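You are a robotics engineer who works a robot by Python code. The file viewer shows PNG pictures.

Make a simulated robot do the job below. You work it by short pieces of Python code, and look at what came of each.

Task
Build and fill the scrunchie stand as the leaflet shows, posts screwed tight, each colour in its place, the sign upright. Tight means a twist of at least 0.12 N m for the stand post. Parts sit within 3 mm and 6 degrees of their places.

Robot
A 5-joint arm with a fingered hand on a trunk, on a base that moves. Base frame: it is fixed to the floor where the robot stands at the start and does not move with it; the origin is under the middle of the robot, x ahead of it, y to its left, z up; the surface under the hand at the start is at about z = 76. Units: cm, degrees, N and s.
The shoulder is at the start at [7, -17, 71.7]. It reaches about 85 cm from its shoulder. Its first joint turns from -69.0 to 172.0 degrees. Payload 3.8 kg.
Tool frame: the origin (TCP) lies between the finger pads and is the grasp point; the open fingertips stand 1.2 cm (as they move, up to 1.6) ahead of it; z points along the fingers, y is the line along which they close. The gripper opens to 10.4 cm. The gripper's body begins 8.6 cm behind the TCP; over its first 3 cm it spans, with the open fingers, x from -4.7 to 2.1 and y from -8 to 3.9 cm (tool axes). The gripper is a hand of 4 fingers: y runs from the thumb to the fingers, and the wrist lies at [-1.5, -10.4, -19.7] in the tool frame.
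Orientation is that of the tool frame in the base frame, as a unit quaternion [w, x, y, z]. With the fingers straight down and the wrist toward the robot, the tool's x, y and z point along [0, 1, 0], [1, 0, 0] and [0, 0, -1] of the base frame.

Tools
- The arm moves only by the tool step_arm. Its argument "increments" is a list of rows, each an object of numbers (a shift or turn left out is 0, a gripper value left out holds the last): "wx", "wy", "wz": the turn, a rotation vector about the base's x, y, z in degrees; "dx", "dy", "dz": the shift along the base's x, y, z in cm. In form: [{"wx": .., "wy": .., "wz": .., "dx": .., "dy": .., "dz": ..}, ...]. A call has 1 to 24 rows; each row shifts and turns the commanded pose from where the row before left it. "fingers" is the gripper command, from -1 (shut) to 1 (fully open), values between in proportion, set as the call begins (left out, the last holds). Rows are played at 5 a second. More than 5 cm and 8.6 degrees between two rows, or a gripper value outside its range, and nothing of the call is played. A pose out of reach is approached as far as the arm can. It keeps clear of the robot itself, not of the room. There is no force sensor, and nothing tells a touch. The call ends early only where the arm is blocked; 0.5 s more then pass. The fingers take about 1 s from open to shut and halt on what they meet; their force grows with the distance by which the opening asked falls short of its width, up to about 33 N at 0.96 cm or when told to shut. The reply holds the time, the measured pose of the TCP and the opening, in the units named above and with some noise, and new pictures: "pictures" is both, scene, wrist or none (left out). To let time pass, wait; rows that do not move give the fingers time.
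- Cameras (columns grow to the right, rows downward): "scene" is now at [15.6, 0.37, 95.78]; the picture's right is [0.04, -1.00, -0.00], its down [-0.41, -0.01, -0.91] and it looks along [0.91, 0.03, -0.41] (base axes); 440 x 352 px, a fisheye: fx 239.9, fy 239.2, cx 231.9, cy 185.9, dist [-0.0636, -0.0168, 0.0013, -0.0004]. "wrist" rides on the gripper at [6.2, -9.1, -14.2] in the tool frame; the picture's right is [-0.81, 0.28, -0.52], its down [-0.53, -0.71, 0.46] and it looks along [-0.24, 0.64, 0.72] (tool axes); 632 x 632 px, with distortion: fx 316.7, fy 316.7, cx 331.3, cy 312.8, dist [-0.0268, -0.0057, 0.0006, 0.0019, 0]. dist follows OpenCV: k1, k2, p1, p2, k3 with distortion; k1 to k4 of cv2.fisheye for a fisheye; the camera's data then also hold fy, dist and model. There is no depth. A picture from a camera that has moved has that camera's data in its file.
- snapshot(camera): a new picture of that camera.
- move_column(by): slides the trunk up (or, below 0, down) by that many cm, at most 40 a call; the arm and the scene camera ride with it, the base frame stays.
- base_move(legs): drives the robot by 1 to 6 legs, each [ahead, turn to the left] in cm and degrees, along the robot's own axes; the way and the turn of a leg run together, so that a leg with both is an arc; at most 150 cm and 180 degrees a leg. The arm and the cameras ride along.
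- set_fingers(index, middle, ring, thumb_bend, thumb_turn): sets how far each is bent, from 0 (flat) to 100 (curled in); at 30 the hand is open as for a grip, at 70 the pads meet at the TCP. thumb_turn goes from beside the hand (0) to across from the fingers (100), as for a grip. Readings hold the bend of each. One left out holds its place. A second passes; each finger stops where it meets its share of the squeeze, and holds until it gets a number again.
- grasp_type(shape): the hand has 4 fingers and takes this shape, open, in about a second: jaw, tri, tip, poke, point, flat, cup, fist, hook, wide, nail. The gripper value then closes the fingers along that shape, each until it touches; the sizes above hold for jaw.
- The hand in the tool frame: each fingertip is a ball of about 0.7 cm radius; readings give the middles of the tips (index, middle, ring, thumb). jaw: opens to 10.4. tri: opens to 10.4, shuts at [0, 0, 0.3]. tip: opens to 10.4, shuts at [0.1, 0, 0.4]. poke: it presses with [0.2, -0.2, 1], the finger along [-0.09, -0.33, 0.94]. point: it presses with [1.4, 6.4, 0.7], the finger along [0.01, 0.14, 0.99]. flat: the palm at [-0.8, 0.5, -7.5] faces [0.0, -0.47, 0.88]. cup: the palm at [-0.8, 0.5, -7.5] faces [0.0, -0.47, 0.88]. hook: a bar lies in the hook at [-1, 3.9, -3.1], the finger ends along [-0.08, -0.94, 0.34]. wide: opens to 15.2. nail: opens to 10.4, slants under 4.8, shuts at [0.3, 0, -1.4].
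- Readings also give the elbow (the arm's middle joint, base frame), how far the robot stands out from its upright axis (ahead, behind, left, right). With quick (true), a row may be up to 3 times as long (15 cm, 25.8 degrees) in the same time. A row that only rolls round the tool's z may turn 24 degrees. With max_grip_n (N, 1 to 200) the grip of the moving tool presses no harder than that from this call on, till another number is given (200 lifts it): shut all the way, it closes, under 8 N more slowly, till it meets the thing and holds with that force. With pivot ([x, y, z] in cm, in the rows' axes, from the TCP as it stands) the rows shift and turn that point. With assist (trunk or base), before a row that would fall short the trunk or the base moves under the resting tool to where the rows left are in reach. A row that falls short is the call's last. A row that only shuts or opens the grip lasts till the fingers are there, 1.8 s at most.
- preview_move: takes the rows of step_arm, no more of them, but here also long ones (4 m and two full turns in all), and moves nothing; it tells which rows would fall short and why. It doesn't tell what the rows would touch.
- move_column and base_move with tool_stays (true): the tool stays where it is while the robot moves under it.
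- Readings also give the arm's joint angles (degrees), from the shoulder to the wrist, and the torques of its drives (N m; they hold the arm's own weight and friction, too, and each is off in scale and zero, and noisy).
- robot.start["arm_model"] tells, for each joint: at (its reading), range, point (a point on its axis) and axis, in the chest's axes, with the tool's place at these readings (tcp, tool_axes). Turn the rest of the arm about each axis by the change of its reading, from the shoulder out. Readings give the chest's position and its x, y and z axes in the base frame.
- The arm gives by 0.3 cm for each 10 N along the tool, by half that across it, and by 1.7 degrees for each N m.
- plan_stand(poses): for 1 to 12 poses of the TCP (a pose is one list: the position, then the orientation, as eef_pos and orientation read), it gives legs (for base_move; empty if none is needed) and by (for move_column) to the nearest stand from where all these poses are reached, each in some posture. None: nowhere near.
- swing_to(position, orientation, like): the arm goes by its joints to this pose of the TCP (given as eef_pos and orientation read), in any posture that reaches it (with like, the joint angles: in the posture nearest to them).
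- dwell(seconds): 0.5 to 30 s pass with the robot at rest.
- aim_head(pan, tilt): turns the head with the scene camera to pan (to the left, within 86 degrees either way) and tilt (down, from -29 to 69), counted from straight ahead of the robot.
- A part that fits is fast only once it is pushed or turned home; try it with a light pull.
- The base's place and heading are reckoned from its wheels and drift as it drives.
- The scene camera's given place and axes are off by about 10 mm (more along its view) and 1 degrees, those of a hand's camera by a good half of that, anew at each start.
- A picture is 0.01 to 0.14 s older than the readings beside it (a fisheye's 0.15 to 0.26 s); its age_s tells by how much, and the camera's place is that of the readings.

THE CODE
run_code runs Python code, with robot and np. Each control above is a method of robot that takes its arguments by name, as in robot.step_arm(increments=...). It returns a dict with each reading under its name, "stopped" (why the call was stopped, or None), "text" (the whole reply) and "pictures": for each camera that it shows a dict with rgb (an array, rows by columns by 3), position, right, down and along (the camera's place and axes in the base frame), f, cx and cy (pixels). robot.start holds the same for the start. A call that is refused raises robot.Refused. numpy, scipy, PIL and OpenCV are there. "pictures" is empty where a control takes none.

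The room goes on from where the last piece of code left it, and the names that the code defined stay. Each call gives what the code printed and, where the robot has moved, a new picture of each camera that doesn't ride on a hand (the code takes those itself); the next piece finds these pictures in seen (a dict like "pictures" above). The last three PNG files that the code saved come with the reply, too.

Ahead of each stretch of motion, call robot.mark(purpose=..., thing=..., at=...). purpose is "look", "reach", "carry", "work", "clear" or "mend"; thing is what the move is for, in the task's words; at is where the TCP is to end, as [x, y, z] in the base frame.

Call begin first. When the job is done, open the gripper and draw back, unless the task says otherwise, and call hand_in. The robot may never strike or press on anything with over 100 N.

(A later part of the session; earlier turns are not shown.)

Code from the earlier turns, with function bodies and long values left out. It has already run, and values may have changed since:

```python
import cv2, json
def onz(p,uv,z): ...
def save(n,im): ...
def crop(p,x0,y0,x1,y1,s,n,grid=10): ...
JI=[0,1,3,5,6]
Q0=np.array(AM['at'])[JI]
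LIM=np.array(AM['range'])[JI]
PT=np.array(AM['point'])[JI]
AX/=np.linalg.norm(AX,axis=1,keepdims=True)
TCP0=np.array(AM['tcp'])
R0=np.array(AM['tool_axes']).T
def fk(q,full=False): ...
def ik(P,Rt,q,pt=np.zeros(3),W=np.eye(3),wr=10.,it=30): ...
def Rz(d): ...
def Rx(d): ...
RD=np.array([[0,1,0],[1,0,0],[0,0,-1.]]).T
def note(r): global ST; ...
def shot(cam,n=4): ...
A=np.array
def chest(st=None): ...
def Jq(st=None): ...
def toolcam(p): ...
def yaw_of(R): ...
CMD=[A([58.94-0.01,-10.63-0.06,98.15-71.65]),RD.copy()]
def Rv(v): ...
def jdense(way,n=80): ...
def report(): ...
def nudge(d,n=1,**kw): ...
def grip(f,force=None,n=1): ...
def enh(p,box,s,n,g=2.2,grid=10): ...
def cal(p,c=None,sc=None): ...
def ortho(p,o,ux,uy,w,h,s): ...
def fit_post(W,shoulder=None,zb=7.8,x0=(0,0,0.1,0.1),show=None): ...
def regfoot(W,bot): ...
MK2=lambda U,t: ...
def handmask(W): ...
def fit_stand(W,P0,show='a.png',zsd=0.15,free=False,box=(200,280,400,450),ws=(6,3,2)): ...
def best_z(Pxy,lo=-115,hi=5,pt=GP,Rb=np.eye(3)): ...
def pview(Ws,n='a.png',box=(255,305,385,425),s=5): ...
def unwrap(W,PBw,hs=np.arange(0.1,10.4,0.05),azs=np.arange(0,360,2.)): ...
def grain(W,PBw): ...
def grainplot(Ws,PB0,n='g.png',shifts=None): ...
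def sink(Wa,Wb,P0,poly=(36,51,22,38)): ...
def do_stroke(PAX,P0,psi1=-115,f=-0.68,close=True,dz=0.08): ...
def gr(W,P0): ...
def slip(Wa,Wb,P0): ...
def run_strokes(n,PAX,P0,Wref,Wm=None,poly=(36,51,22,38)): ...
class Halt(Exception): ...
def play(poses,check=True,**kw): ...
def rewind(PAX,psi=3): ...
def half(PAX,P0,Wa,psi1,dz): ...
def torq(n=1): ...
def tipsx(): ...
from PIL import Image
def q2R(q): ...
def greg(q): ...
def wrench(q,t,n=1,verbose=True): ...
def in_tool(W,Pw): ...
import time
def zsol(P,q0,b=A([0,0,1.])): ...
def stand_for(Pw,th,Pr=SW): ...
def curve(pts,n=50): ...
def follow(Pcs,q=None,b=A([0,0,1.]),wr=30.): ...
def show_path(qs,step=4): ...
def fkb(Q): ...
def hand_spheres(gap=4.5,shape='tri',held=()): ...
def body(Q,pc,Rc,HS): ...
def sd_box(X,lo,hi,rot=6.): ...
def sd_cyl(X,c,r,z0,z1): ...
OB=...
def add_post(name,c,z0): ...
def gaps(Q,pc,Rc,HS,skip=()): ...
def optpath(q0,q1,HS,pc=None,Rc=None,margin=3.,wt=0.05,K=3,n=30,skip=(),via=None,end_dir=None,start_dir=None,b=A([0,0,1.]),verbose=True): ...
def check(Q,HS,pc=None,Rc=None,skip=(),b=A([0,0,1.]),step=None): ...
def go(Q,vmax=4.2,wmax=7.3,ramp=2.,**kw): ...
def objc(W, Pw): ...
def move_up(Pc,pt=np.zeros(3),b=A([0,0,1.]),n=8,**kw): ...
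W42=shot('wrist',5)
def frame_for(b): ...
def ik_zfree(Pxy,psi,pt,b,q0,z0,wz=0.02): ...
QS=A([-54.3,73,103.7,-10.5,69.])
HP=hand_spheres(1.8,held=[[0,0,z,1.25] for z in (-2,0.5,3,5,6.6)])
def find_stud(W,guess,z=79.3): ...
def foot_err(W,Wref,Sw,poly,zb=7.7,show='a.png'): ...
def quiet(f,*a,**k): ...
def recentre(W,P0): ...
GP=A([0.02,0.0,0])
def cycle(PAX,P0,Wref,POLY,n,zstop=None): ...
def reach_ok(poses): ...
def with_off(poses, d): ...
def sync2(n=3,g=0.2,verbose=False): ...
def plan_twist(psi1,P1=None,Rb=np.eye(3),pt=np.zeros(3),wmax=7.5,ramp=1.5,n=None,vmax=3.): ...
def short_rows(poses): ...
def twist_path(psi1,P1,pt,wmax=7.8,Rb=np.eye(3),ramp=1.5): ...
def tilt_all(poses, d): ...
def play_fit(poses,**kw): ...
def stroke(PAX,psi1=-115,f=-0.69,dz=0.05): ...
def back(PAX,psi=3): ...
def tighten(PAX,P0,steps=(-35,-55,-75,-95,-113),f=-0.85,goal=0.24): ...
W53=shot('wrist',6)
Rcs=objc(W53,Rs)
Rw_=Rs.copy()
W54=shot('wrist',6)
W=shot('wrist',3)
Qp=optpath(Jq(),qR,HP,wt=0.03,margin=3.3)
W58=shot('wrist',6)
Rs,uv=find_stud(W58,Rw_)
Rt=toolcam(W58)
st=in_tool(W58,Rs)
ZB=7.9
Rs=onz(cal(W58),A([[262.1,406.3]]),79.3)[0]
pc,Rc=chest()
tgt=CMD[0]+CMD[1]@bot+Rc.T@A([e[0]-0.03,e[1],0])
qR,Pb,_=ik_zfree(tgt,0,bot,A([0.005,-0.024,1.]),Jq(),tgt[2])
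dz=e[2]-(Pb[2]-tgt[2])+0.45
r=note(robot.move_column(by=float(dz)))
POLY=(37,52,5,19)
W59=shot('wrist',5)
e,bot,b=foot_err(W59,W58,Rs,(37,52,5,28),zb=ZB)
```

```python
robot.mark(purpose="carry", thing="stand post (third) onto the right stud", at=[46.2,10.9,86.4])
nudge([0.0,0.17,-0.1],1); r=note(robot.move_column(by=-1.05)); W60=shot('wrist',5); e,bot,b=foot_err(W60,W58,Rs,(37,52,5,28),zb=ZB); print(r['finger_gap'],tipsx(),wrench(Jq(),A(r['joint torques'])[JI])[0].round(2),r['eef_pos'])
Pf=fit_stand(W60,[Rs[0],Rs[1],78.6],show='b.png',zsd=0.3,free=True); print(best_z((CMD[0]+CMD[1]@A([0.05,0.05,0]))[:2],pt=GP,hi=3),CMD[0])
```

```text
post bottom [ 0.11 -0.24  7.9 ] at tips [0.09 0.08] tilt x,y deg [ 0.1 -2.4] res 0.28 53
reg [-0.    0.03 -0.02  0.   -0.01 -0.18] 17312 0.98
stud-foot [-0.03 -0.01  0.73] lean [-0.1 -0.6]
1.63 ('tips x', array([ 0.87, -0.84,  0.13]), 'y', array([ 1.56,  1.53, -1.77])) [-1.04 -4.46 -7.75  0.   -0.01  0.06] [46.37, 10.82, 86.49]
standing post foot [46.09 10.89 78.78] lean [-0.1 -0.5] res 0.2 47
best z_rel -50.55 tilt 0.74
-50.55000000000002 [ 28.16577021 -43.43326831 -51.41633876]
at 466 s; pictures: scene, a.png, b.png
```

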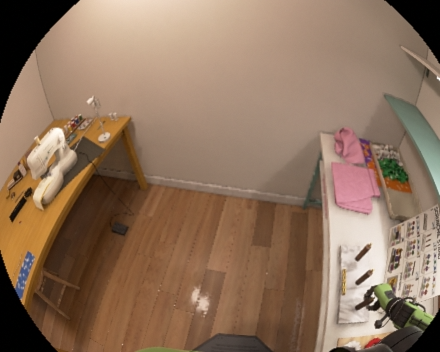

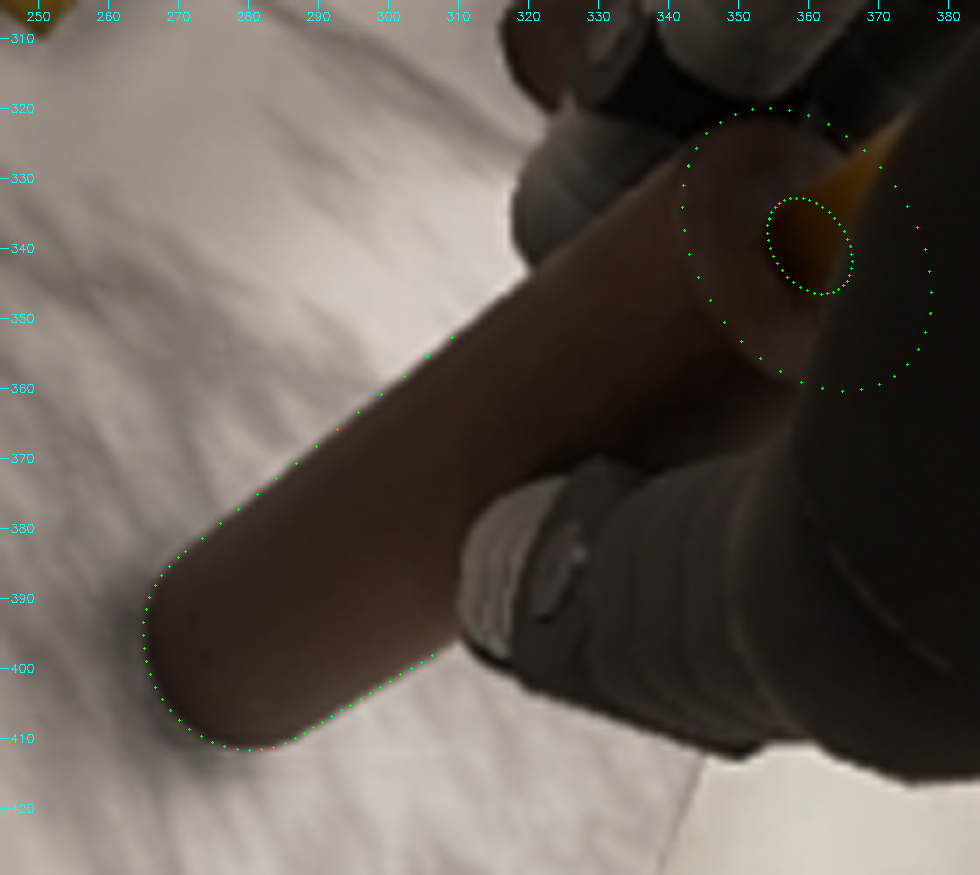

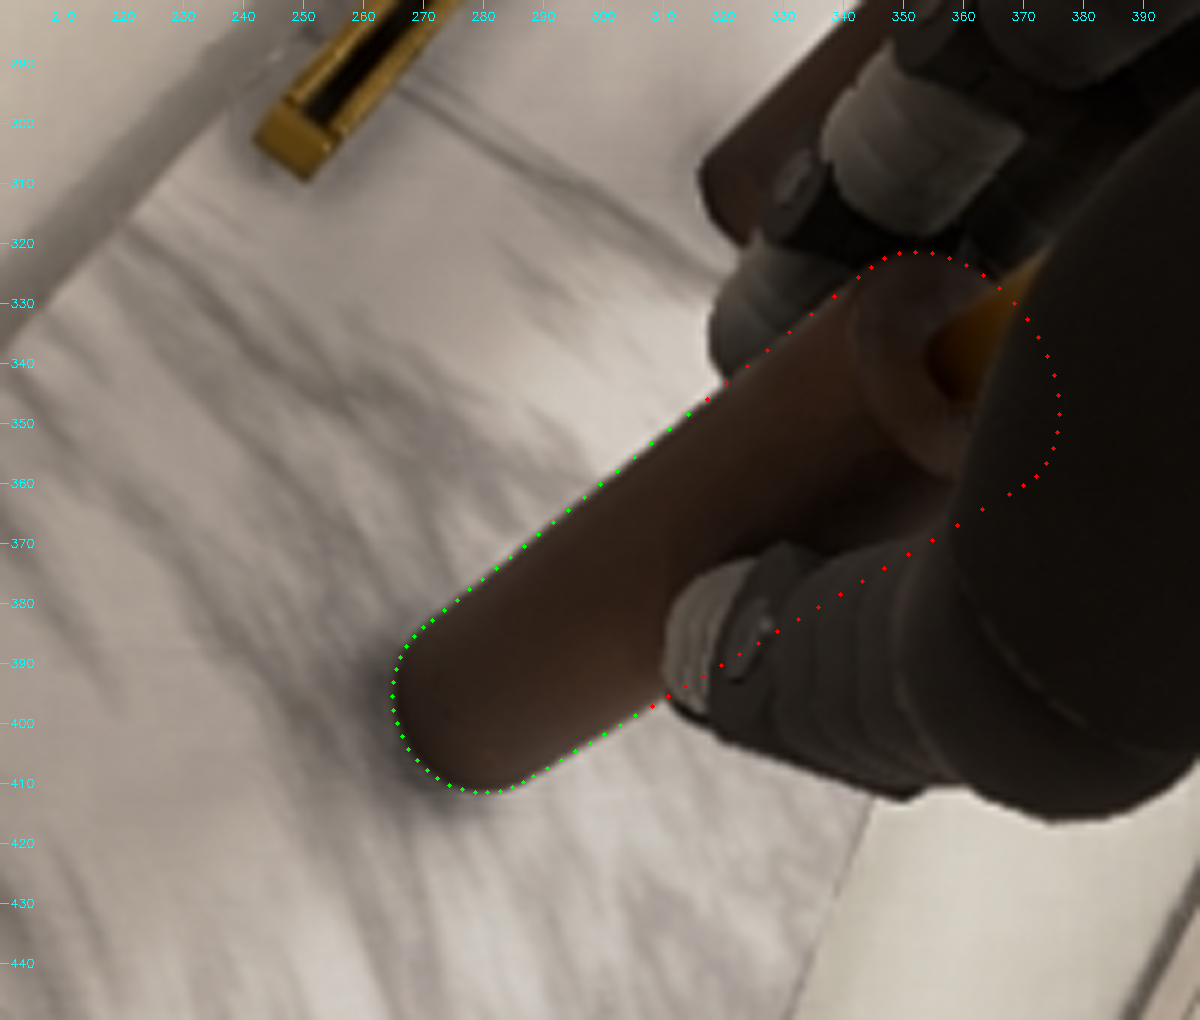

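```python
sync2(g=0.3,verbose=True); PAX=CMD[0]+CMD[1]@A([0.09,0.0,0]); print(PAX); GP=A([0.05,0.0,0]); P0=A([Pf[0],Pf[1],78.7]); HIST=[]
robot.mark(purpose="work", thing="stand post (right), screw down", at=[46.2,10.9,86.4])
r=play_fit(twist_path(-112,PAX-[0,0,0.1],GP,7.8)); Wb=shot('wrist',3); w=wrench(Jq(),A(r['joint torques'])[JI])[0]; print(r['t'],tipsx(),w.round(2),recentre(Wb,P0).round(2)); fit_stand(Wb,P0,free=True,show=None)
PAX[2]=-50.6; r=back(PAX); r=note(robot.move_column(by=-0.85)); Wref=shot('wrist',4); print(quiet(sink,W60,Wref,P0,POLY),recentre(Wref,P0).round(2),r['eef_pos']); fit_stand(Wref,P0,free=True,zsd=0.3)
```

```text
sync2 dp [-0.07  0.01  0.34] dR [ 0.2 -0.9  0.6]
[ 28.09358034 -43.32854546 -51.07536472]
469.4 ('tips x', array([ 0.85, -0.89, -0.03]), 'y', array([ 1.41,  1.36, -1.87])) [ 0.42  2.5   2.15 -0.01 -0.03  0.05] [ 0.04 -0.17]
standing post foot [46.26 10.66 78.76] lean [ 0.4 -0.1] res 0.21 47
sync2 dp [ 0.08 -0.06 -0.29] dR [ 0.1 -0.8  0.2]
-0.04692966536876907 [0.18 0.15] [46.36, 10.57, 86.47]
standing post foot [46.08 10.67 78.84] lean [ 0.  -0.3] res 0.2 48
at 475 s; pictures: scene, a.png
```

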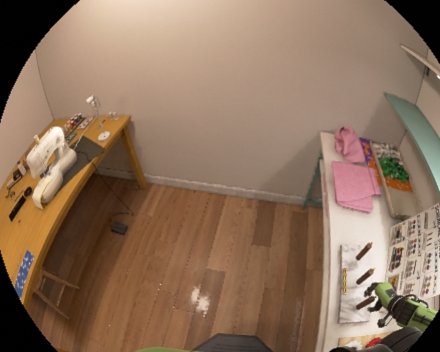

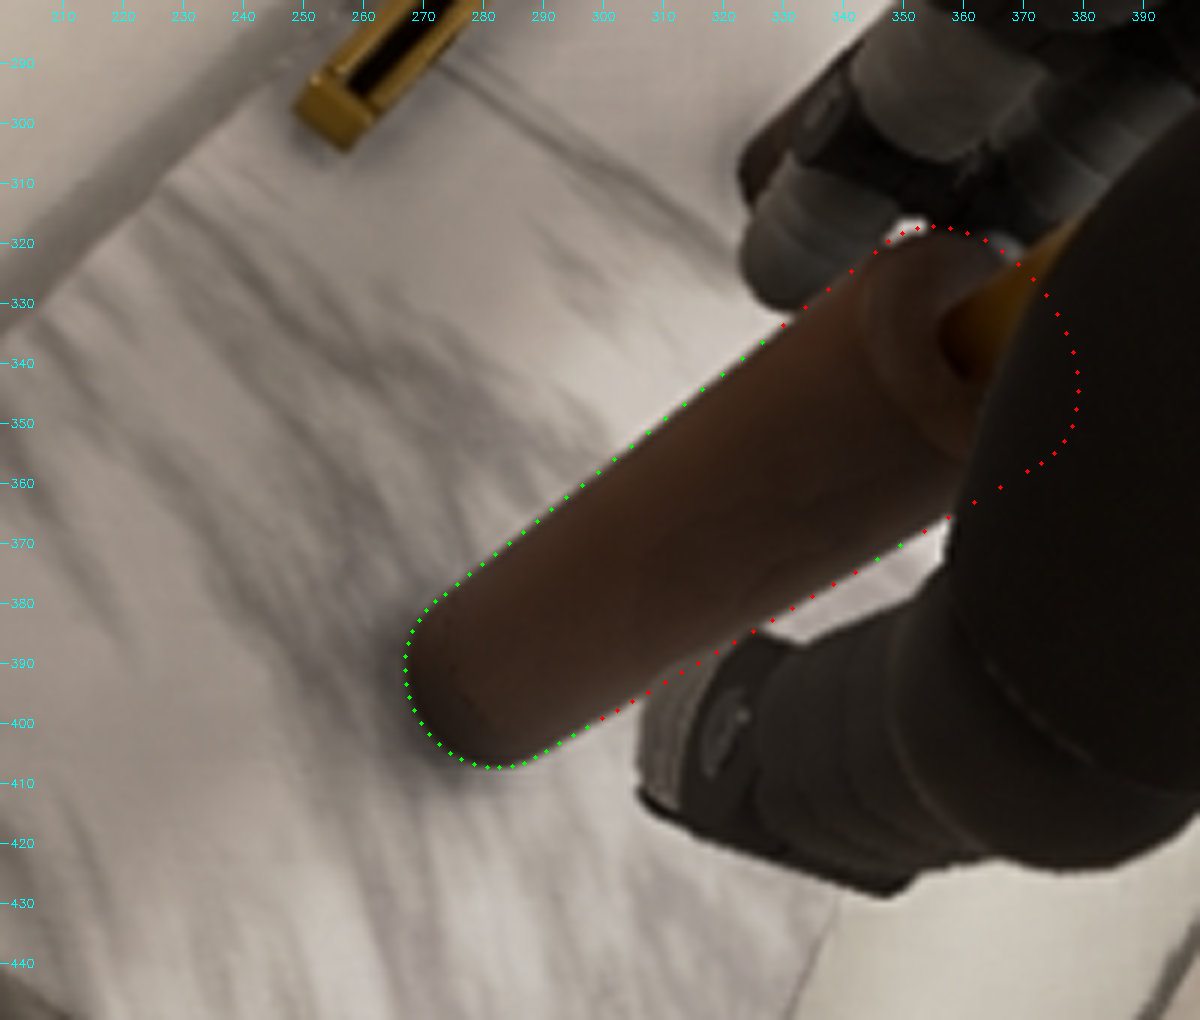

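```python
def back(PAX,psi=3):
    r=play_fit(twist_path(psi,PAX,GP,8.2),fingers=-0.25); p0=CMD[0].copy(); sync2(g=0.1); CMD[0]=p0+0.4*(CMD[0]-p0); return r
PAX=PAX+[0.09,0.12,0.05]
Wc=cycle(PAX,P0,Wref,POLY,5)
```

```text
483.4 F [ 0.7  2.1 -2.5] Mz -0.04 thumb 0.05 post end [ 0.17 -0.12] start [-0.05  0.08] sunk -0.026
491.8 F [-0.3  2.2  4.3] Mz -0.0 thumb 0.05 post end [ 0.1  -0.05] start [-0.06 -0.01] sunk -0.06
499.9 F [-2.1  1.8  0.1] Mz 0.0 thumb -0.04 post end [ 0.09 -0.08] start [-0.01  0.06] sunk -0.096
508.4 F [-1.1  2.9  0.4] Mz 0.07 thumb -0.05 post end [ 0.15 -0.06] start [0.02 0.06] sunk -0.12
517.5 F [-2.3  2.7  1.8] Mz 0.06 thumb -0.03 post end [ 0.08 -0.08] start [-0.    0.08] sunk -0.167
at 518 s; pictures: scene
```

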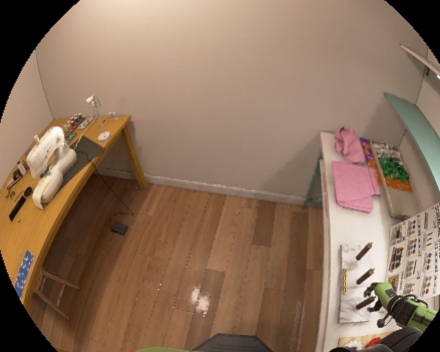

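```python
Wc=cycle(PAX,P0,Wref,POLY,6,zstop=-0.42)
```

```text
526.5 F [-1.4  2.5  1.6] Mz 0.07 thumb 0.15 post end [ 0.22 -0.12] start [0.03 0.04] sunk -0.213
534.6 F [-0.5  3.   1. ] Mz 0.12 thumb 0.0 post end [ 0.11 -0.13] start [ 0.11 -0.05] sunk -0.243
543.1 F [1.1 0.8 0.7] Mz 0.15 thumb -0.01 post end [ 0.15 -0.1 ] start [-0.02 -0.  ] sunk -0.281
552.3 F [-0.5  1.7 -1.9] Mz 0.11 thumb -0.02 post end [ 0.15 -0.2 ] start [-0.01 -0.01] sunk -0.312
560.9 F [0.9 0.9 3.4] Mz 0.16 thumb -0.02 post end [ 0.24 -0.08] start [0.15 0.04] sunk -0.324
569.3 F [ 2.6  1.7 -0.4] Mz 0.06 thumb 0.03 post end [ 0.21 -0.12] start [ 0.11 -0.15] sunk -0.387
at 569 s; pictures: scene
```

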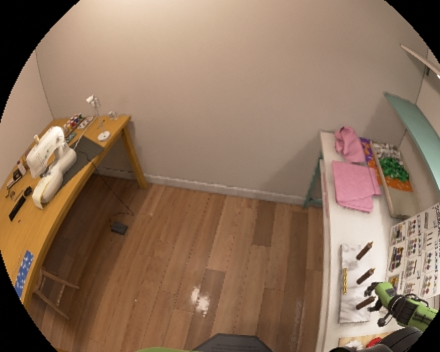

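```python
GP=A([-0.03,0,0])
Wt=tighten(PAX,P0,steps=(-36,-75,-113),goal=0.2)
```

```text
1.26 ('tips x', array([ 1.09, -0.77, -0.02]), 'y', array([ 1.38,  1.32, -1.65]))
572.3 -36 1.26 tips x [ 1.09 -0.86 -0.03] F [ 2.4 -1.3  0.1] Mz 0.12 post [ 0.06 -0.08]
574.1 -75 1.26 tips x [ 0.85 -0.88  0.09] F [ 2.4 -0.6 -3. ] Mz 0.08 post [ 0.12 -0.15]
575.7 -113 1.32 tips x [ 0.85 -0.91  0.09] F [ 1.4  2.2 -3.2] Mz 0.13 post [ 0.08 -0.22]
at 576 s; pictures: scene
```

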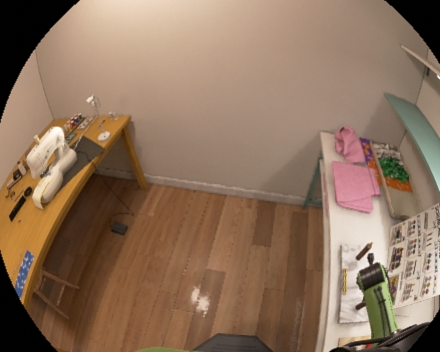

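```python
r=back(PAX); Wc=shot('wrist',4); print(quiet(sink,Wref,Wc,P0,POLY),recentre(Wc,P0).round(2))
Wt=tighten(PAX,P0,steps=(-35,-61,-87,-113),goal=0.25)
```

```text
-0.415653759531132 [ 0.04 -0.18]
1.74 ('tips x', array([ 0.98, -0.91,  0.03]), 'y', array([ 1.44,  1.64, -1.49]))
583.5 -35 1.53 tips x [ 1.   -0.93  0.03] F [-1.1  1.8 -3.4] Mz 0.11 post [-0.05 -0.03]
584.9 -61 1.54 tips x [ 0.96 -0.82 -0.06] F [-2.7  3.7 -5.8] Mz 0.0 post [-0.01 -0.14]
586.2 -87 1.54 tips x [ 0.96 -0.82 -0.06] F [-1.6  4.2 -4.6] Mz 0.01 post [-0.03 -0.14]
587.4 -113 1.54 tips x [ 0.96 -0.8  -0.11] F [-2.8  1.3 -4.1] Mz 0.12 post [-0.03 -0.14]
at 587 s; pictures: scene
```

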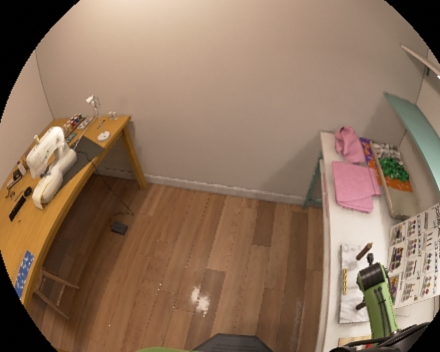

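```python
r=back(PAX); Wc=shot('wrist',4); print(quiet(sink,Wref,Wc,P0,POLY),recentre(Wc,P0).round(2))
Wt=tighten(PAX,P0,steps=(-35,-61,-87,-113),goal=0.25)
```

```text
-0.4691980921959769 [-0.02 -0.12]
1.64 ('tips x', array([ 0.67, -0.45,  0.03]), 'y', array([ 1.5 ,  1.63, -1.47]))
595.1 -35 1.5 tips x [ 0.87 -0.85 -0.5 ] F [-1.7  1.4  0.3] Mz 0.13 post [-0.2  -0.06]
at 595 s; pictures: scene
```

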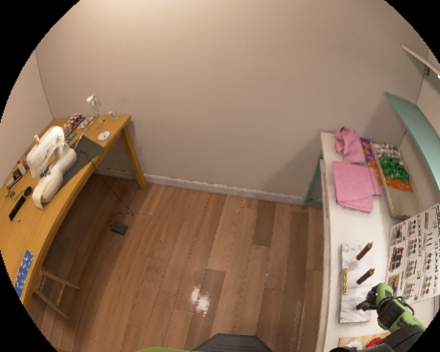

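```python
psi=-35; Wl=[]; ms=[]
for i in range(4):
    psi-=10; d=CMD[1]@A([0.05,-0.02,0]); PAX=PAX+[d[0],d[1],0]
    r=play([tuple(CMD)]+twist_path(psi,PAX,GP,4.5)[1:]); w=wrench(Jq(),A(r['joint torques'])[JI])[0]; W=shot('wrist',2); Wl.append(W); ms.append(w[5])
    print(r['t'],r['finger_gap'],tipsx(),'F',w[:3].round(1),'Mz',w[5].round(3),'post',recentre(W,P0).round(2),A(r['joint torques'])[JI])
    if abs(w[0])>8 or A(r['fingertips'])[3,0]>0.3 or (i>0 and np.mean(ms[-2:])>0.28): break
```

```text
596.3 1.52 ('tips x', array([ 0.9 , -0.98, -0.38]), 'y', array([ 1.37,  1.65, -1.49])) F [-2.4  3.4  0.6] Mz 0.395 post [-0.18  0.01] [ 0.01  8.77  2.93 -0.81  0.45]
597.6 1.06 ('tips x', array([ 0.78, -0.87,  1.3 ]), 'y', array([0.85, 1.45, 0.31])) F [-8.6 -3.3 -3.9] Mz 0.143 post [-0.49 -0.41] [-4.37  8.63  3.17 -1.89  0.03]
at 598 s; pictures: scene
```

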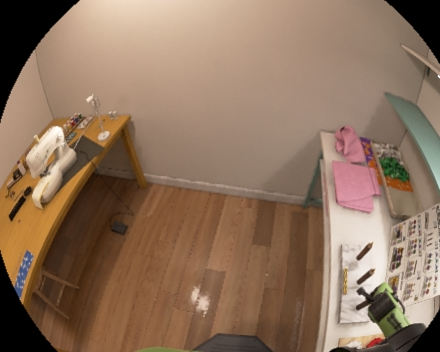

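```python
robot.mark(purpose="clear", thing="stand post (right)", at=[46.2,11.5,94.0])
d=CMD[1]@A([1.25,0.25,0]); qs=move_up(CMD[0]+d,n=4); p,R,_=fkb(A(qs)); print([round(yaw_of(x)) for x in R])
q2,_,_=ik(CMD[0]+d,CMD[1],Jq(),wr=5); r=play([tuple(CMD),fk(q2)]); print(tipsx(),wrench(Jq(),A(r['joint torques'])[JI])[0].round(2))
r=grip(-0.1); print(tipsx())
r=note(robot.move_column(by=7.6)); W61=shot('wrist',8); Image.fromarray(W61['rgb']).save('w.png')
FL=fit_stand(W61,[44.1,31.9,78.05],show=None,zsd=0.5,ws=(4,2,1.5)); FM=fit_stand(W61,[45.1,21.4,78.05],show=None,zsd=0.5,ws=(4,2,1.5)); FR_=fit_stand(W61,[46.2,10.8,78.05],show=None,zsd=0.5,ws=(4,2,1.5))
```

```text
[-52, -54, -55, -55, -55]
('tips x', array([ 0.75, -0.85,  0.91]), 'y', array([1.01, 1.31, 0.09])) [ 1.6  -6.32  0.49 -0.    0.01  0.09]
('tips x', array([ 0.85, -0.88, -0.02]), 'y', array([ 3.01,  3.07, -3.23]))
standing post foot [44.3  31.89 78.03] lean [ 0. -0.] res 0.27 91
standing post foot [45.29 21.26 78.13] lean [ 0.  -0.1] res 0.21 91
standing post foot [46.28 10.71 78.2 ] lean [-0. -0.] res 0.25 74
at 601 s; pictures: scene, w.png
```

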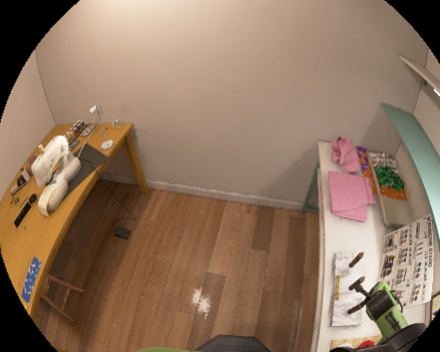

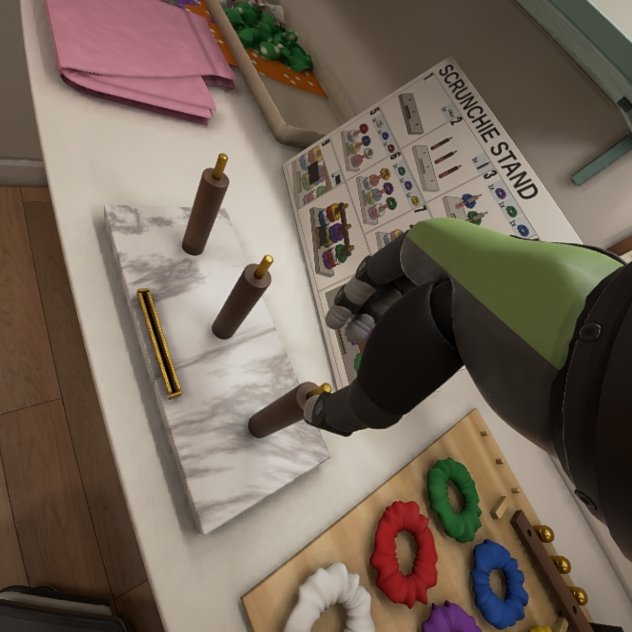

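```python
add_post('pL',(44.25,31.85),78.1); add_post('pM',(45.25,21.3),78.1); add_post('pR',(46.27,10.75),78.1)
SH=PT[1].copy(); AXn=[a/np.linalg.norm(a) for a in AX]
WT=R0.T@(PT[3]-TCP0); AT=R0.T@AXn[4]; print(WT,AT,PT)
def rot_v(ax,th,v):
    th=np.asarray(th)[...,None]; return v*np.cos(th)+np.cross(ax,v)*np.sin(th)+ax*(ax*v).sum(-1,keepdims=True)*(1-np.cos(th))
QE=np.linspace(2,144,600); VE=PT[2]+rot_v(AXn[2],np.radians(QE-Q0[2]),np.tile(PT[3]-PT[2],(600,1)))-SH; DE=np.linalg.norm(VE,axis=1); i0=int(np.argmax(DE)); print(DE[[0,i0,-1]],QE[i0])
def ang_about(ax,a,b):
    a=a-ax*(ax*a).sum(-1,keepdims=True); b=b-ax*(ax*b).sum(-1,keepdims=True); return np.arctan2((np.cross(a,b)*ax).sum(-1),(a*b).sum(-1))
def wrap(a): return (a+180)%360-180
def ikc(p,R):
    # closed form for many poses; returns q (2,n,5) and the angle out of the arm's plane (2,n)
    D=p+R@WT-SH; d=np.linalg.norm(D,axis=1); ok=(d<DE[i0])&(d>DE[-1]); qe=np.interp(-d,-DE[i0:],QE[i0:]); te=np.radians(qe-Q0[2])
    v=PT[2]+rot_v(AXn[2],te,np.tile(PT[3]-PT[2],(len(d),1)))-SH; u,y=AXn[1],AXn[0]; vu=(v@u)[:,None]*u
    Ac=(v-vu)@y; Bc=np.cross(u,v)@y; Cc=D@y-vu@y; h=np.hypot(Ac,Bc); ok&=np.abs(Cc)<h; out=[];res=[]; a=R@AT
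    for sg in (1,-1):
        t1=np.arctan2(Bc,Ac)+sg*np.arccos(np.clip(Cc/h,-1,1)); t0=ang_about(y,rot_v(u,t1,v),D)
        f=lambda x:rot_v(y,t0,rot_v(u,t1,x)); one=np.ones((len(d),1)); n=f(one*AXn[2]); a0=f(rot_v(AXn[2],te,one*AXn[4])); t3=ang_about(n,a0,a)
        x0=rot_v(n,t3,f(rot_v(AXn[2],te,one*R0[:,0]))); t4=ang_about(a,x0,R[:,:,0])
        q=np.degrees(np.c_[t0,t1,te,t3,t4])+Q0; q[:,0]=wrap(q[:,0]-50)+50; q[:,1]=wrap(q[:,1]-60)+60; q[:,3:]=wrap(q[:,3:])
        r_=np.degrees(np.arcsin(np.clip((n*a).sum(1),-1,1))); r_[~ok]=np.nan; out.append(q); res.append(r_)
    return A(out),A(res)
PSI=np.arange(-180,181,2.); RZS=A([Rz(a)@RD for a in PSI])
def sols(P,b=A([0,0,1.]),pt=np.zeros(3),lim=3):
    R=RZS@frame_for(b); q,r_=ikc(A(P,float)-R@A(pt,float),R); out=[]
    for k in range(2):
        for i in np.nonzero(r_[k,:-1]*r_[k,1:]<=0)[0]:
            f=r_[k,i]/(r_[k,i]-r_[k,i+1]); qq=q[k,i]+f*(q[k,i+1]-q[k,i])
            if np.abs(q[k,i+1]-q[k,i]).max()<25 and (qq>LIM[:,0]+lim).all() and (qq<LIM[:,1]-lim).all(): out.append((PSI[i]+2*f,qq,abs(r_[k,i+1]-r_[k,i])/2))
    return out
t0=time.time(); s=sols([60,-30,-40]); print(s,time.time()-t0,[fk(x[1])[0] for x in s])
SC={'G1':(68.3,-4.2),'B1':(69.3,-14.6),'Y1':(70.4,-25),'G2':(71.4,-35.6),'R1':(58.1,-5.2),'P1':(59.1,-15.7),'R2':(60,-26.1),'B2':(61.2,-36.4),'W1':(47.5,-6.3),'P2':(48.8,-16.7),'Y2':(49.8,-27.2),'W2':(51.1,-37.6)}
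PO={'L':(44.25,31.85),'M':(45.25,21.3),'R':(46.27,10.75)}
def table(st,cz,b=A([0,0,1.])):
    pc=A([st[0],st[1],cz]); Rc=Rz(st[2]); f=lambda P,z:'/'.join('%d'%wrap(a+st[2]-6) for a,q,s in sols(Rc.T@(A([*P,z])-pc),b)) or '-'
    print(st,cz,' '.join(k+':'+f(P,78.5) for k,P in SC.items()),'|',' '.join(k+':'+f(P,94)+'>'+f(P,84) for k,P in PO.items()))
for st in [(10,-26,102),(7,-15,90),(6,-10,75),(4,-5,60),(3,0,45),(3,0,30),(3,5,15),(4,10,0)]:
    for cz in (112,122,132): table(st,cz)
```

```text
[ -1.490928 -10.440149 -19.719851] [-8.03281693e-05  6.01886273e-01  7.98581811e-01] [[ 7.000e+00 -1.003e+01  1.000e-02]
 [ 7.000e+00 -1.695e+01  1.000e-02]
 [ 3.225e+01 -1.425e+01  2.274e+01]
 [ 4.843e+01 -1.210e+01  4.610e+01]
 [ 5.174e+01 -1.211e+01  4.171e+01]]
[62.38907803 62.57830463 25.44845092] 11.008347245409015
[(np.float64(-25.761007365522694), array([ 23.51211091,  15.41680552,  89.66991078, -79.39786685,
        23.89584689]), np.float64(0.8332936255424708))] 0.0017192363739013672 [array([ 60.00217898, -30.00223708, -39.99745537])]
(10, -26, 102) 112 G1:- B1:- Y1:- G2:- R1:- P1:- R2:- B2:- W1:- P2:- Y2:- W2:- | L:163>136 M:->- R:->-
(10, -26, 102) 122 G1:- B1:- Y1:- G2:- R1:- P1:- R2:- B2:- W1:- P2:- Y2:- W2:- | L:136>79/24 M:->159 R:->-
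(10, -26, 102) 132 G1:102 B1:106 Y1:95 G2:25 R1:7 P1:- R2:- B2:- W1:-18 P2:-26 Y2:- W2:- | L:79/24>37 M:159>24 R:->59/132
(7, -15, 90) 112 G1:- B1:- Y1:- G2:68 R1:- P1:- R2:- B2:- W1:- P2:- Y2:- W2:- | L:->147 M:->- R:->-
(7, -15, 90) 122 G1:- B1:- Y1:103 G2:51 R1:- P1:- R2:- B2:- W1:- P2:- Y2:- W2:- | L:147>70/30 M:->- R:->-
(7, -15, 90) 132 G1:90 B1:88 Y1:- G2:18 R1:- P1:- R2:- B2:- W1:-32 P2:- Y2:- W2:- | L:70/30>41 M:->34 R:->-
(6, -10, 75) 112 G1:- B1:- Y1:- G2:- R1:- P1:- R2:- B2:- W1:- P2:- Y2:- W2:- | L:109>41 M:->- R:->-
(6, -10, 75) 122 G1:- B1:- Y1:96 G2:- R1:- P1:- R2:- B2:- W1:-18 P2:- Y2:- W2:- | L:41>45 M:->31 R:->-
(6, -10, 75) 132 G1:14/61 B1:71 Y1:60 G2:- R1:-9/93 P1:- R2:- B2:- W1:-52 P2:-42 Y2:- W2:- | L:45>49 M:31>41 R:->40
(4, -5, 60) 112 G1:- B1:- Y1:- G2:- R1:- P1:- R2:- B2:- W1:- P2:- Y2:- W2:- | L:->51 M:123>- R:->-
(4, -5, 60) 122 G1:- B1:- Y1:73 G2:44 R1:- P1:- R2:- B2:- W1:-28 P2:- Y2:- W2:- | L:51>51 M:->36 R:->71/134
(4, -5, 60) 132 G1:- B1:- Y1:-5/27 G2:-8/2 R1:-1/30 P1:-17/71 R2:68 B2:48 W1:69 P2:-46 Y2:- W2:- | L:51>52 M:36>40 R:71/134>30
(3, 0, 45) 112 G1:88 B1:97 Y1:79 G2:- R1:- P1:- R2:- B2:- W1:- P2:- Y2:- W2:- | L:->60 M:->- R:->124
(3, 0, 45) 122 G1:-52 B1:- Y1:38 G2:15 R1:77/-53 P1:- R2:- B2:61 W1:- P2:- Y2:- W2:- | L:60>57 M:->40 R:124>20
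(3, 0, 45) 132 G1:-26 B1:-119 Y1:- G2:- R1:-11 P1:- R2:-14/30 B2:-24/17 W1:21 P2:-60/59 Y2:-42/66 W2:50 | L:57>54 M:40>40 R:20>25
(3, 0, 30) 112 G1:17/-21 B1:30/-50 Y1:40 G2:27/-109 R1:37/-20 P1:- R2:- B2:84 W1:- P2:- Y2:- W2:- | L:->- M:->- R:->-
(3, 0, 30) 122 G1:-15 B1:-39 Y1:-72 G2:-98 R1:-11 P1:-45 R2:- B2:- W1:-2 P2:-36/7 Y2:- W2:- | L:->- M:->53 R:->31
(3, 0, 30) 132 G1:-8 B1:-27 Y1:-50 G2:-71 R1:-3 P1:-24 R2:-106/-68 B2:- W1:5 P2:-7 Y2:-29/0 W2:-28/18 | L:->- M:53>47 R:31>29
(3, 5, 15) 112 G1:-10 B1:-30 Y1:-4/-51 G2:-67 R1:-11 P1:10/-38 R2:39 B2:28 W1:- P2:- Y2:- W2:- | L:->- M:->- R:->-
(3, 5, 15) 122 G1:-8 B1:-26 Y1:-44 G2:-60 R1:-7 P1:-30 R2:-58 B2:-88 W1:-5 P2:-31 Y2:28/-80 W2:- | L:->- M:->- R:->33
(3, 5, 15) 132 G1:-5 B1:-21 Y1:-36 G2:-47 R1:-4 P1:-22 R2:-42 B2:-66 W1:-1 P2:-19 Y2:-44 W2:- | L:->- M:->- R:33>27
(4, 10, 0) 112 G1:-3 B1:-21 Y1:-37 G2:-48 R1:-5 P1:-27 R2:-13/-49 B2:-19/-66 W1:-8 P2:-35 Y2:31/-65 W2:20 | L:->- M:->- R:->-
(4, 10, 0) 122 G1:-4 B1:-19 Y1:-34 G2:-45 R1:-5 P1:-24 R2:-43 B2:-59 W1:-7 P2:-29 Y2:-54 W2:-80 | L:->- M:->- R:->-
(4, 10, 0) 132 G1:-4 B1:-18 Y1:-30 G2:- R1:-5 P1:-21 R2:-37 B2:-51 W1:-7 P2:-24 Y2:178/-43 W2:-63 | L:->- M:->- R:->-
at 601 s; pictures: none, as the robot has not moved
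```

```python
def top(W,z=78.1,box=(40,90,-45,5),s=14):
    x0,x1,y0,y1=box; im=ortho(W,(x1,y1,z),(0,-1,0),(-1,0,0),y1-y0,x1-x0,s).copy()
    for x in range(int(np.ceil(x0/5))*5,x1,5): cv2.putText(im,str(x),(2,int((x1-x)*s)+4),0,0.4,(0,255,255),1); cv2.line(im,(22,int((x1-x)*s)),(30,int((x1-x)*s)),(0,255,255),1)
    for y in range(int(np.ceil(y0/5))*5,y1,5): cv2.putText(im,str(y),(int((y1-y)*s)-10,22),0,0.4,(0,255,255),1); cv2.line(im,(int((y1-y)*s),0),(int((y1-y)*s),8),(0,255,255),1)
    return im
def circ(im,c,r,box,s,col=(255,255,0)): cv2.circle(im,(int((box[3]-c[1])*s*16),int((box[1]-c[0])*s*16)),int(r*s*16),col,1,cv2.LINE_AA,4)
ims=[]
for W in (W53,W54):
    im=top(W); [circ(im,c,4.45,(40,90,-45,5),14) for c in SC.values()]; ims.append(im)
save('a.png',np.hstack(ims))
save('b.png',np.hstack([enh(W54,(0,335,170,632),3,'t.png',g=1.6),enh(W42,(0,335,190,632),3,'t.png',g=1.6),enh(W53,(330,335,600,632),3,'t.png',g=1.3)]))
```

```text
at 601 s; pictures: a.png, t.png, b.png
```

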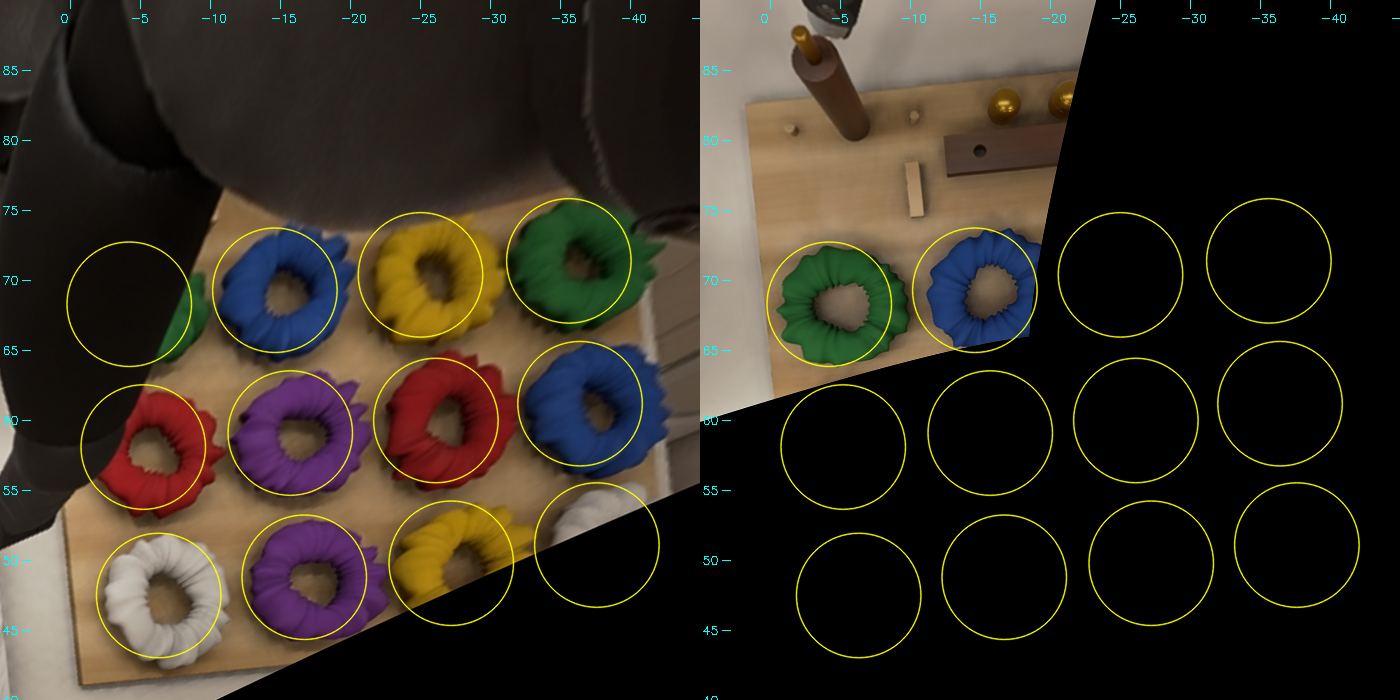

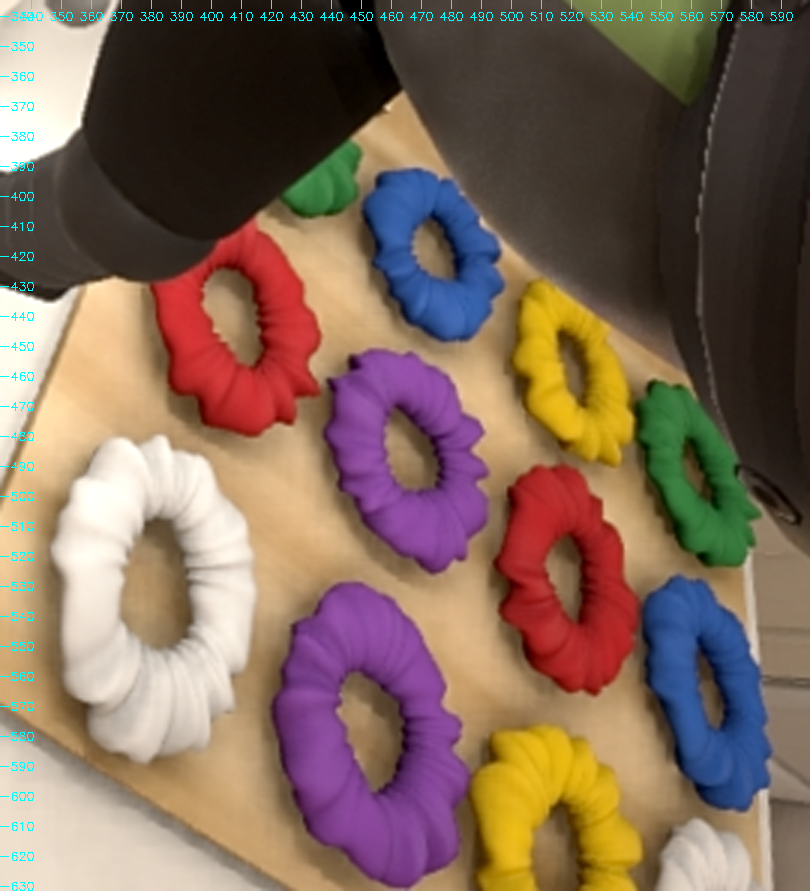

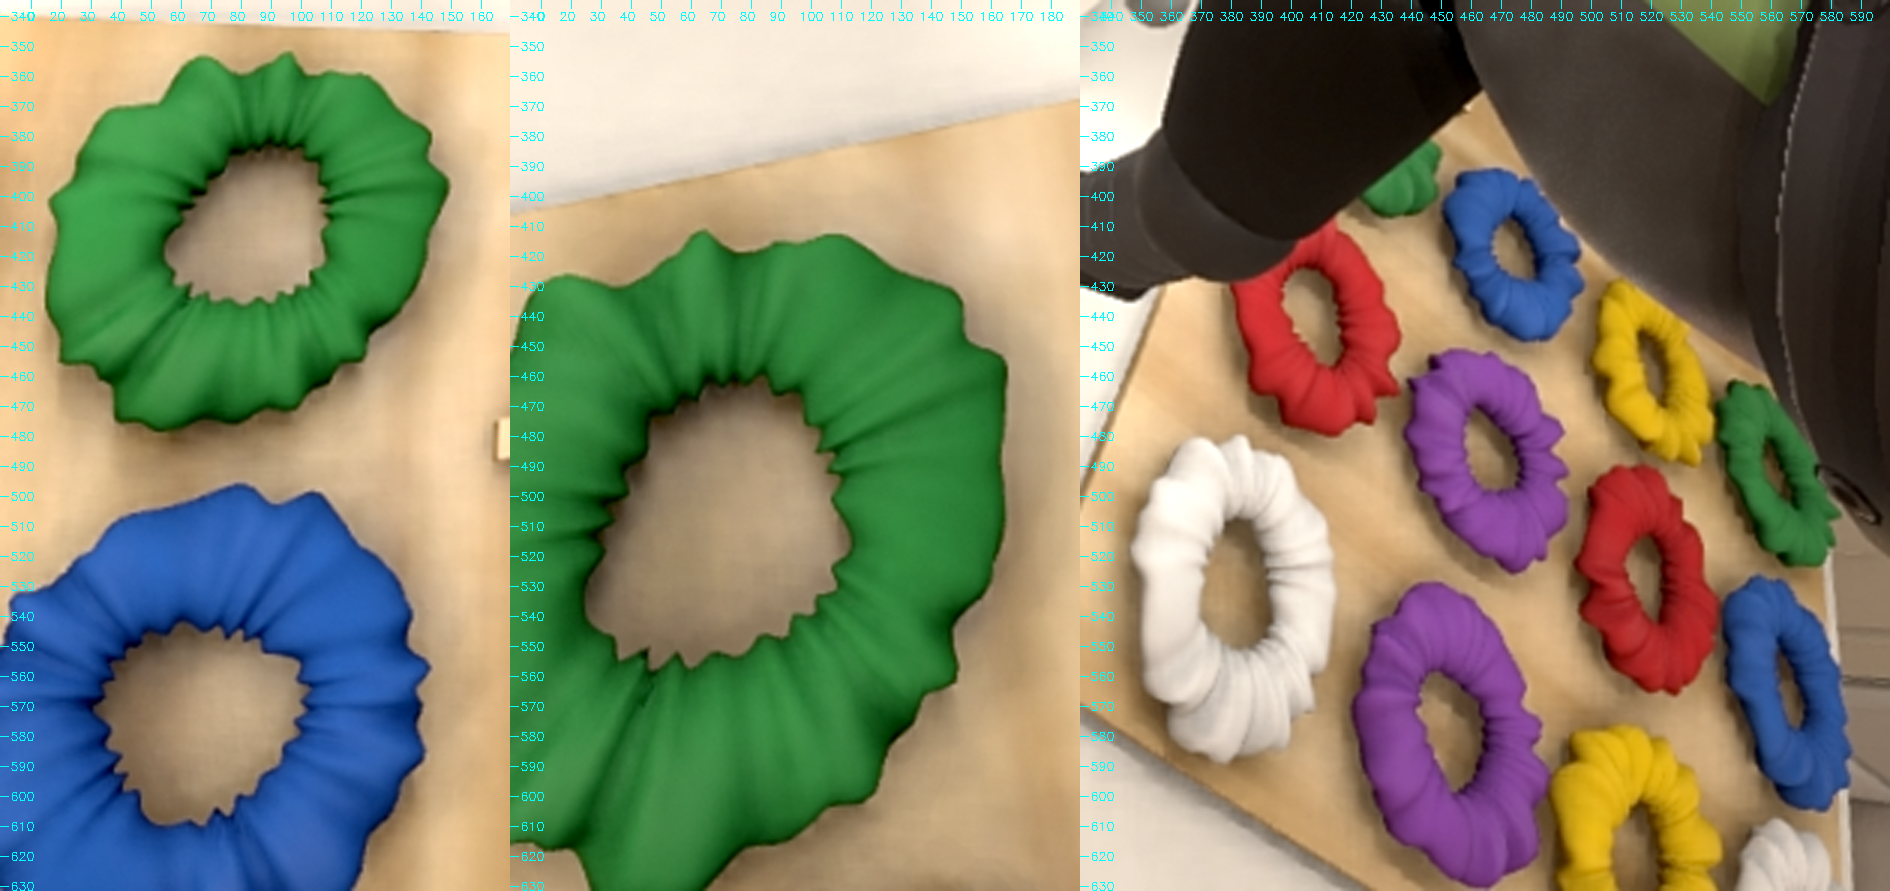

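```python
SC={k:(v[0]-0.15,v[1]-1.0) for k,v in SC.items()}
def hand_spheres(gap=4.5,shape='tri',held=()):
    h=gap/2+0.7; S=[[-1.5,-10.4,-19.7,4.3],[-1.5,-7.5,-15.8,3.6],[6.2,-9.1,-15,3.0],[3,-8,-15,2.3]]
    for x in (-2.9,0.3): S+=[[x,3.2,-7.9,1.8],[x,1.2,-9.2,1.9],[x,-0.9,-10.35,1.9],[x,-3,-11.5,2.0],[x,-5.2,-12.7,2.1]]
    S+=[[0.5,-3.9,-8.2,1.9],[0.3,-h/2-2.3,-5,1.45],[0,-h*0.8-1.1,-2.3,1.05],[0,-h,0.2,0.8]]
    for x in ((0.9,-0.9) if shape=='tri' else (0.6,-1.1,-2.8)):
        S+=[[x,h,0.35,0.75],[x,h+0.35,-1.5,0.9],[x,h*0.55+3.1,-3.6,1.0],[x,h*0.25+3.8,-5.6,1.1]]
    if shape=='tri': S+=[[-2.6,2.5,-4.5,1.1],[-2.5,-0.3,-6.3,1.0],[-2.6,4,-6,1.1]]
    return A(S+[list(s) for s in held],float)
def sd_tor(X,c,z,R=3.15,r=1.25): return np.hypot(np.hypot(X[:,0]-c[0],X[:,1]-c[1])-R,X[:,2]-z)-r
del OB['board']
OB['board']=lambda X:sd_box(X,(40.8,-48,70),(83,-5,76.85))
OB['bar']=lambda X:sd_box(X,(75.6,-47,70),(82,-20,80.2))
OB['rest']=lambda X:sd_box(X,(73,-18.8,70),(77.2,-17.4,78.3))
def btau(t,u=0): return Rx(u)@A([-np.sin(np.radians(t)),0,np.cos(np.radians(t))])
H10=hand_spheres(10.4); H86=hand_spheres(8.6); CT=A([0,0,0.3])
STAT=['leaf','green','upper','wall','table','board','bar','rest','pL','pM','pR','marble','slot']
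def pick_opts(k,pc,Rc,taus=(-10,0,10,20,30)):
    out=[]; P=Rc.T@(A([*SC[k],78.1])-pc)
    for t in taus:
        b=btau(t); up=sols(P+[0,0,3],b,CT)
        for a,q,s in sols(P,b,CT):
            if s<0.12 or not any(abs(wrap(a-a2))<12 and np.abs(q-q2).max()<20 for a2,q2,_ in up): continue
            X,r_,_,_=body(q[None],pc,Rc,H10); X=X[0]
            if min((OB[n](X)-r_).min()-(3 if n in('leaf','green','upper','wall') else 1 if n[0]=='p' else 0) for n in STAT)<0: continue
            blk=frozenset(n for n,c in SC.items() if n!=k and (sd_tor(X,c,78.05)-r_).min()<0.15)
            out.append((t,wrap(a+yaw_c(Rc)-6),q,blk,s))
    return out
def yaw_c(Rc): return np.degrees(np.arctan2(Rc[1,0],Rc[0,0]))
def place_opts(k,pc,Rc,taus=(-10,0,10,20,30),zlo=83.5):
    out=[]
    for t in taus:
        b=btau(t); S=[sols(Rc.T@(A([*PO[k],z])-pc),b,CT) for z in (93.5,88.5,zlo)]
        for a,q,s in S[2]:
            ch=[(a,q)]
            for L in (S[1],S[0]):
                c_=[(a2,q2) for a2,q2,_ in L if abs(wrap(a2-ch[-1][0]))<20 and np.abs(q2-ch[-1][1]).max()<30]
                if c_: ch.append(c_[0])
            if len(ch)<3: continue
            X,r_,_,_=body(A([c[1] for c in ch]),pc,Rc,H10); X=X.reshape(-1,3); r_=np.tile(r_,3)
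            g=min((OB[n](X)-r_).min()-(3 if n in('leaf','green','upper','wall') else 0.5 if n[0]=='p' and n!='p'+k else -0.3) for n in STAT)
            yw=wrap(a+yaw_c(Rc)-6)
            if g>0 and (abs(yw)<60 or abs(yw)>120 or (k=='L' and 0)): out.append((t,yw,q,s))
    return out
def eval_stand(st,cz):
    pc=A([st[0],st[1],cz]); Rc=Rz(st[2]); PL={k:place_opts(k,pc,Rc) for k in PO}
    if not all(PL.values()): return None,PL
    return {k:pick_opts(k,pc,Rc) for k in SC},PL
RES={}; t0=time.time()
for th in (15,30,40,50,60,75,90,102):
    for y in (-25,-15,-5,5):
        for dx in (30.5,38):
            for cz in (110,118,126,134,142):
                st=(round(35.5-0.105*y-dx,1),y,th); PK,PL=eval_stand(st,cz)
                if PK: RES[st+(cz,)]=(PK,PL)
print(time.time()-t0,len(RES))
def summ(key):
    PK,PL=RES[key]; ts={k:{o[0] for o in v} for k,v in PL.items()}
    return sum(any(not o[3] for o in v) for v in PK.values()),sum(bool(v) for v in PK.values()),{k:sorted(v) for k,v in ts.items()}
for key in sorted(RES,key=lambda k:-summ(k)[1]*2-summ(k)[0])[:25]: print(key,summ(key))
```

```text
51.60753417015076 65
(7.6, -25, 75, 142) (11, 12, {'L': [10, 20], 'M': [0, 10, 20], 'R': [0, 10, 20, 30]})
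(7.6, -25, 75, 134) (10, 12, {'L': [10, 20], 'M': [0, 10, 20], 'R': [0, 10, 20, 30]})
(6.6, -15, 75, 142) (10, 12, {'L': [0, 10, 20], 'M': [0, 10, 20], 'R': [0, 10, 20, 30]})
(6.6, -15, 50, 142) (9, 12, {'L': [10, 20], 'M': [0, 10, 20], 'R': [0, 10, 20, 30]})
(6.6, -15, 60, 142) (9, 12, {'L': [10, 20], 'M': [0, 10, 20], 'R': [0, 10, 20, 30]})
(7.6, -25, 90, 142) (9, 12, {'L': [0, 10, 20], 'M': [0, 10, 20], 'R': [0, 10, 20, 30]})
(7.6, -25, 60, 134) (8, 12, {'L': [10, 20], 'M': [10, 20], 'R': [0, 10, 20, 30]})
(5.5, -5, 60, 134) (8, 12, {'L': [0, 10, 20], 'M': [-10, 0, 10, 20], 'R': [-10, 0, 10, 20]})
(-3.0, 5, 30, 134) (9, 11, {'L': [0, 10, 20], 'M': [-10, 0, 10, 20, 30], 'R': [-10, 0, 10, 20, 30]})
(7.6, -25, 50, 134) (7, 12, {'L': [20], 'M': [10, 20], 'R': [0, 10, 20, 30]})
(5.5, -5, 60, 142) (9, 11, {'L': [0, 10, 20], 'M': [0, 10, 20], 'R': [-10, 0, 10, 20, 30]})
(0.1, -25, 75, 134) (7, 12, {'L': [0, 10, 20], 'M': [-10, 0, 10, 20], 'R': [-10, 0, 10, 20, 30]})
(-0.9, -15, 40, 126) (8, 11, {'L': [20], 'M': [0, 10, 20], 'R': [-10, 0, 10, 20, 30]})
(-0.9, -15, 40, 134) (6, 12, {'L': [10, 20], 'M': [0, 10, 20], 'R': [-10, 0, 10, 20, 30]})
(5.5, -5, 40, 142) (8, 11, {'L': [10, 20], 'M': [0, 10, 20], 'R': [-10, 0, 10, 20, 30]})
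(-3.0, 5, 40, 134) (8, 11, {'L': [-10, 0, 10, 20], 'M': [-10, 0, 10, 20, 30], 'R': [-10, 0, 10, 20, 30]})
(6.6, -15, 50, 134) (6, 12, {'L': [10, 20], 'M': [0, 10, 20], 'R': [0, 10, 20, 30]})
(5.5, -5, 50, 142) (8, 11, {'L': [0, 10, 20], 'M': [0, 10, 20], 'R': [-10, 0, 10, 20, 30]})
(0.1, -25, 60, 134) (6, 12, {'L': [10, 20], 'M': [0, 10, 20], 'R': [-10, 0, 10, 20, 30]})
(6.6, -15, 60, 134) (6, 12, {'L': [10, 20], 'M': [0, 10, 20], 'R': [-10, 0, 10, 20, 30]})
(-0.9, -15, 60, 134) (6, 12, {'L': [0, 10, 20], 'M': [-10, 0, 10, 20], 'R': [-10, 0, 10, 20, 30]})
(0.1, -25, 75, 142) (8, 11, {'L': [20], 'M': [0, 10, 20], 'R': [-10, 0, 10, 20, 30]})
(-2.0, -5, 40, 134) (7, 11, {'L': [0, 10, 20], 'M': [-10, 0, 10, 20], 'R': [-10, 0, 10, 20, 30]})
(4.5, 5, 40, 142) (9, 10, {'L': [0, 10, 20], 'M': [-10, 0, 10, 20, 30], 'R': [-10, 0, 10, 20, 30]})
(-0.9, -15, 50, 134) (7, 11, {'L': [0, 10, 20], 'M': [0, 10, 20], 'R': [-10, 0, 10, 20, 30]})
at 601 s; pictures: none, as the robot has not moved
```

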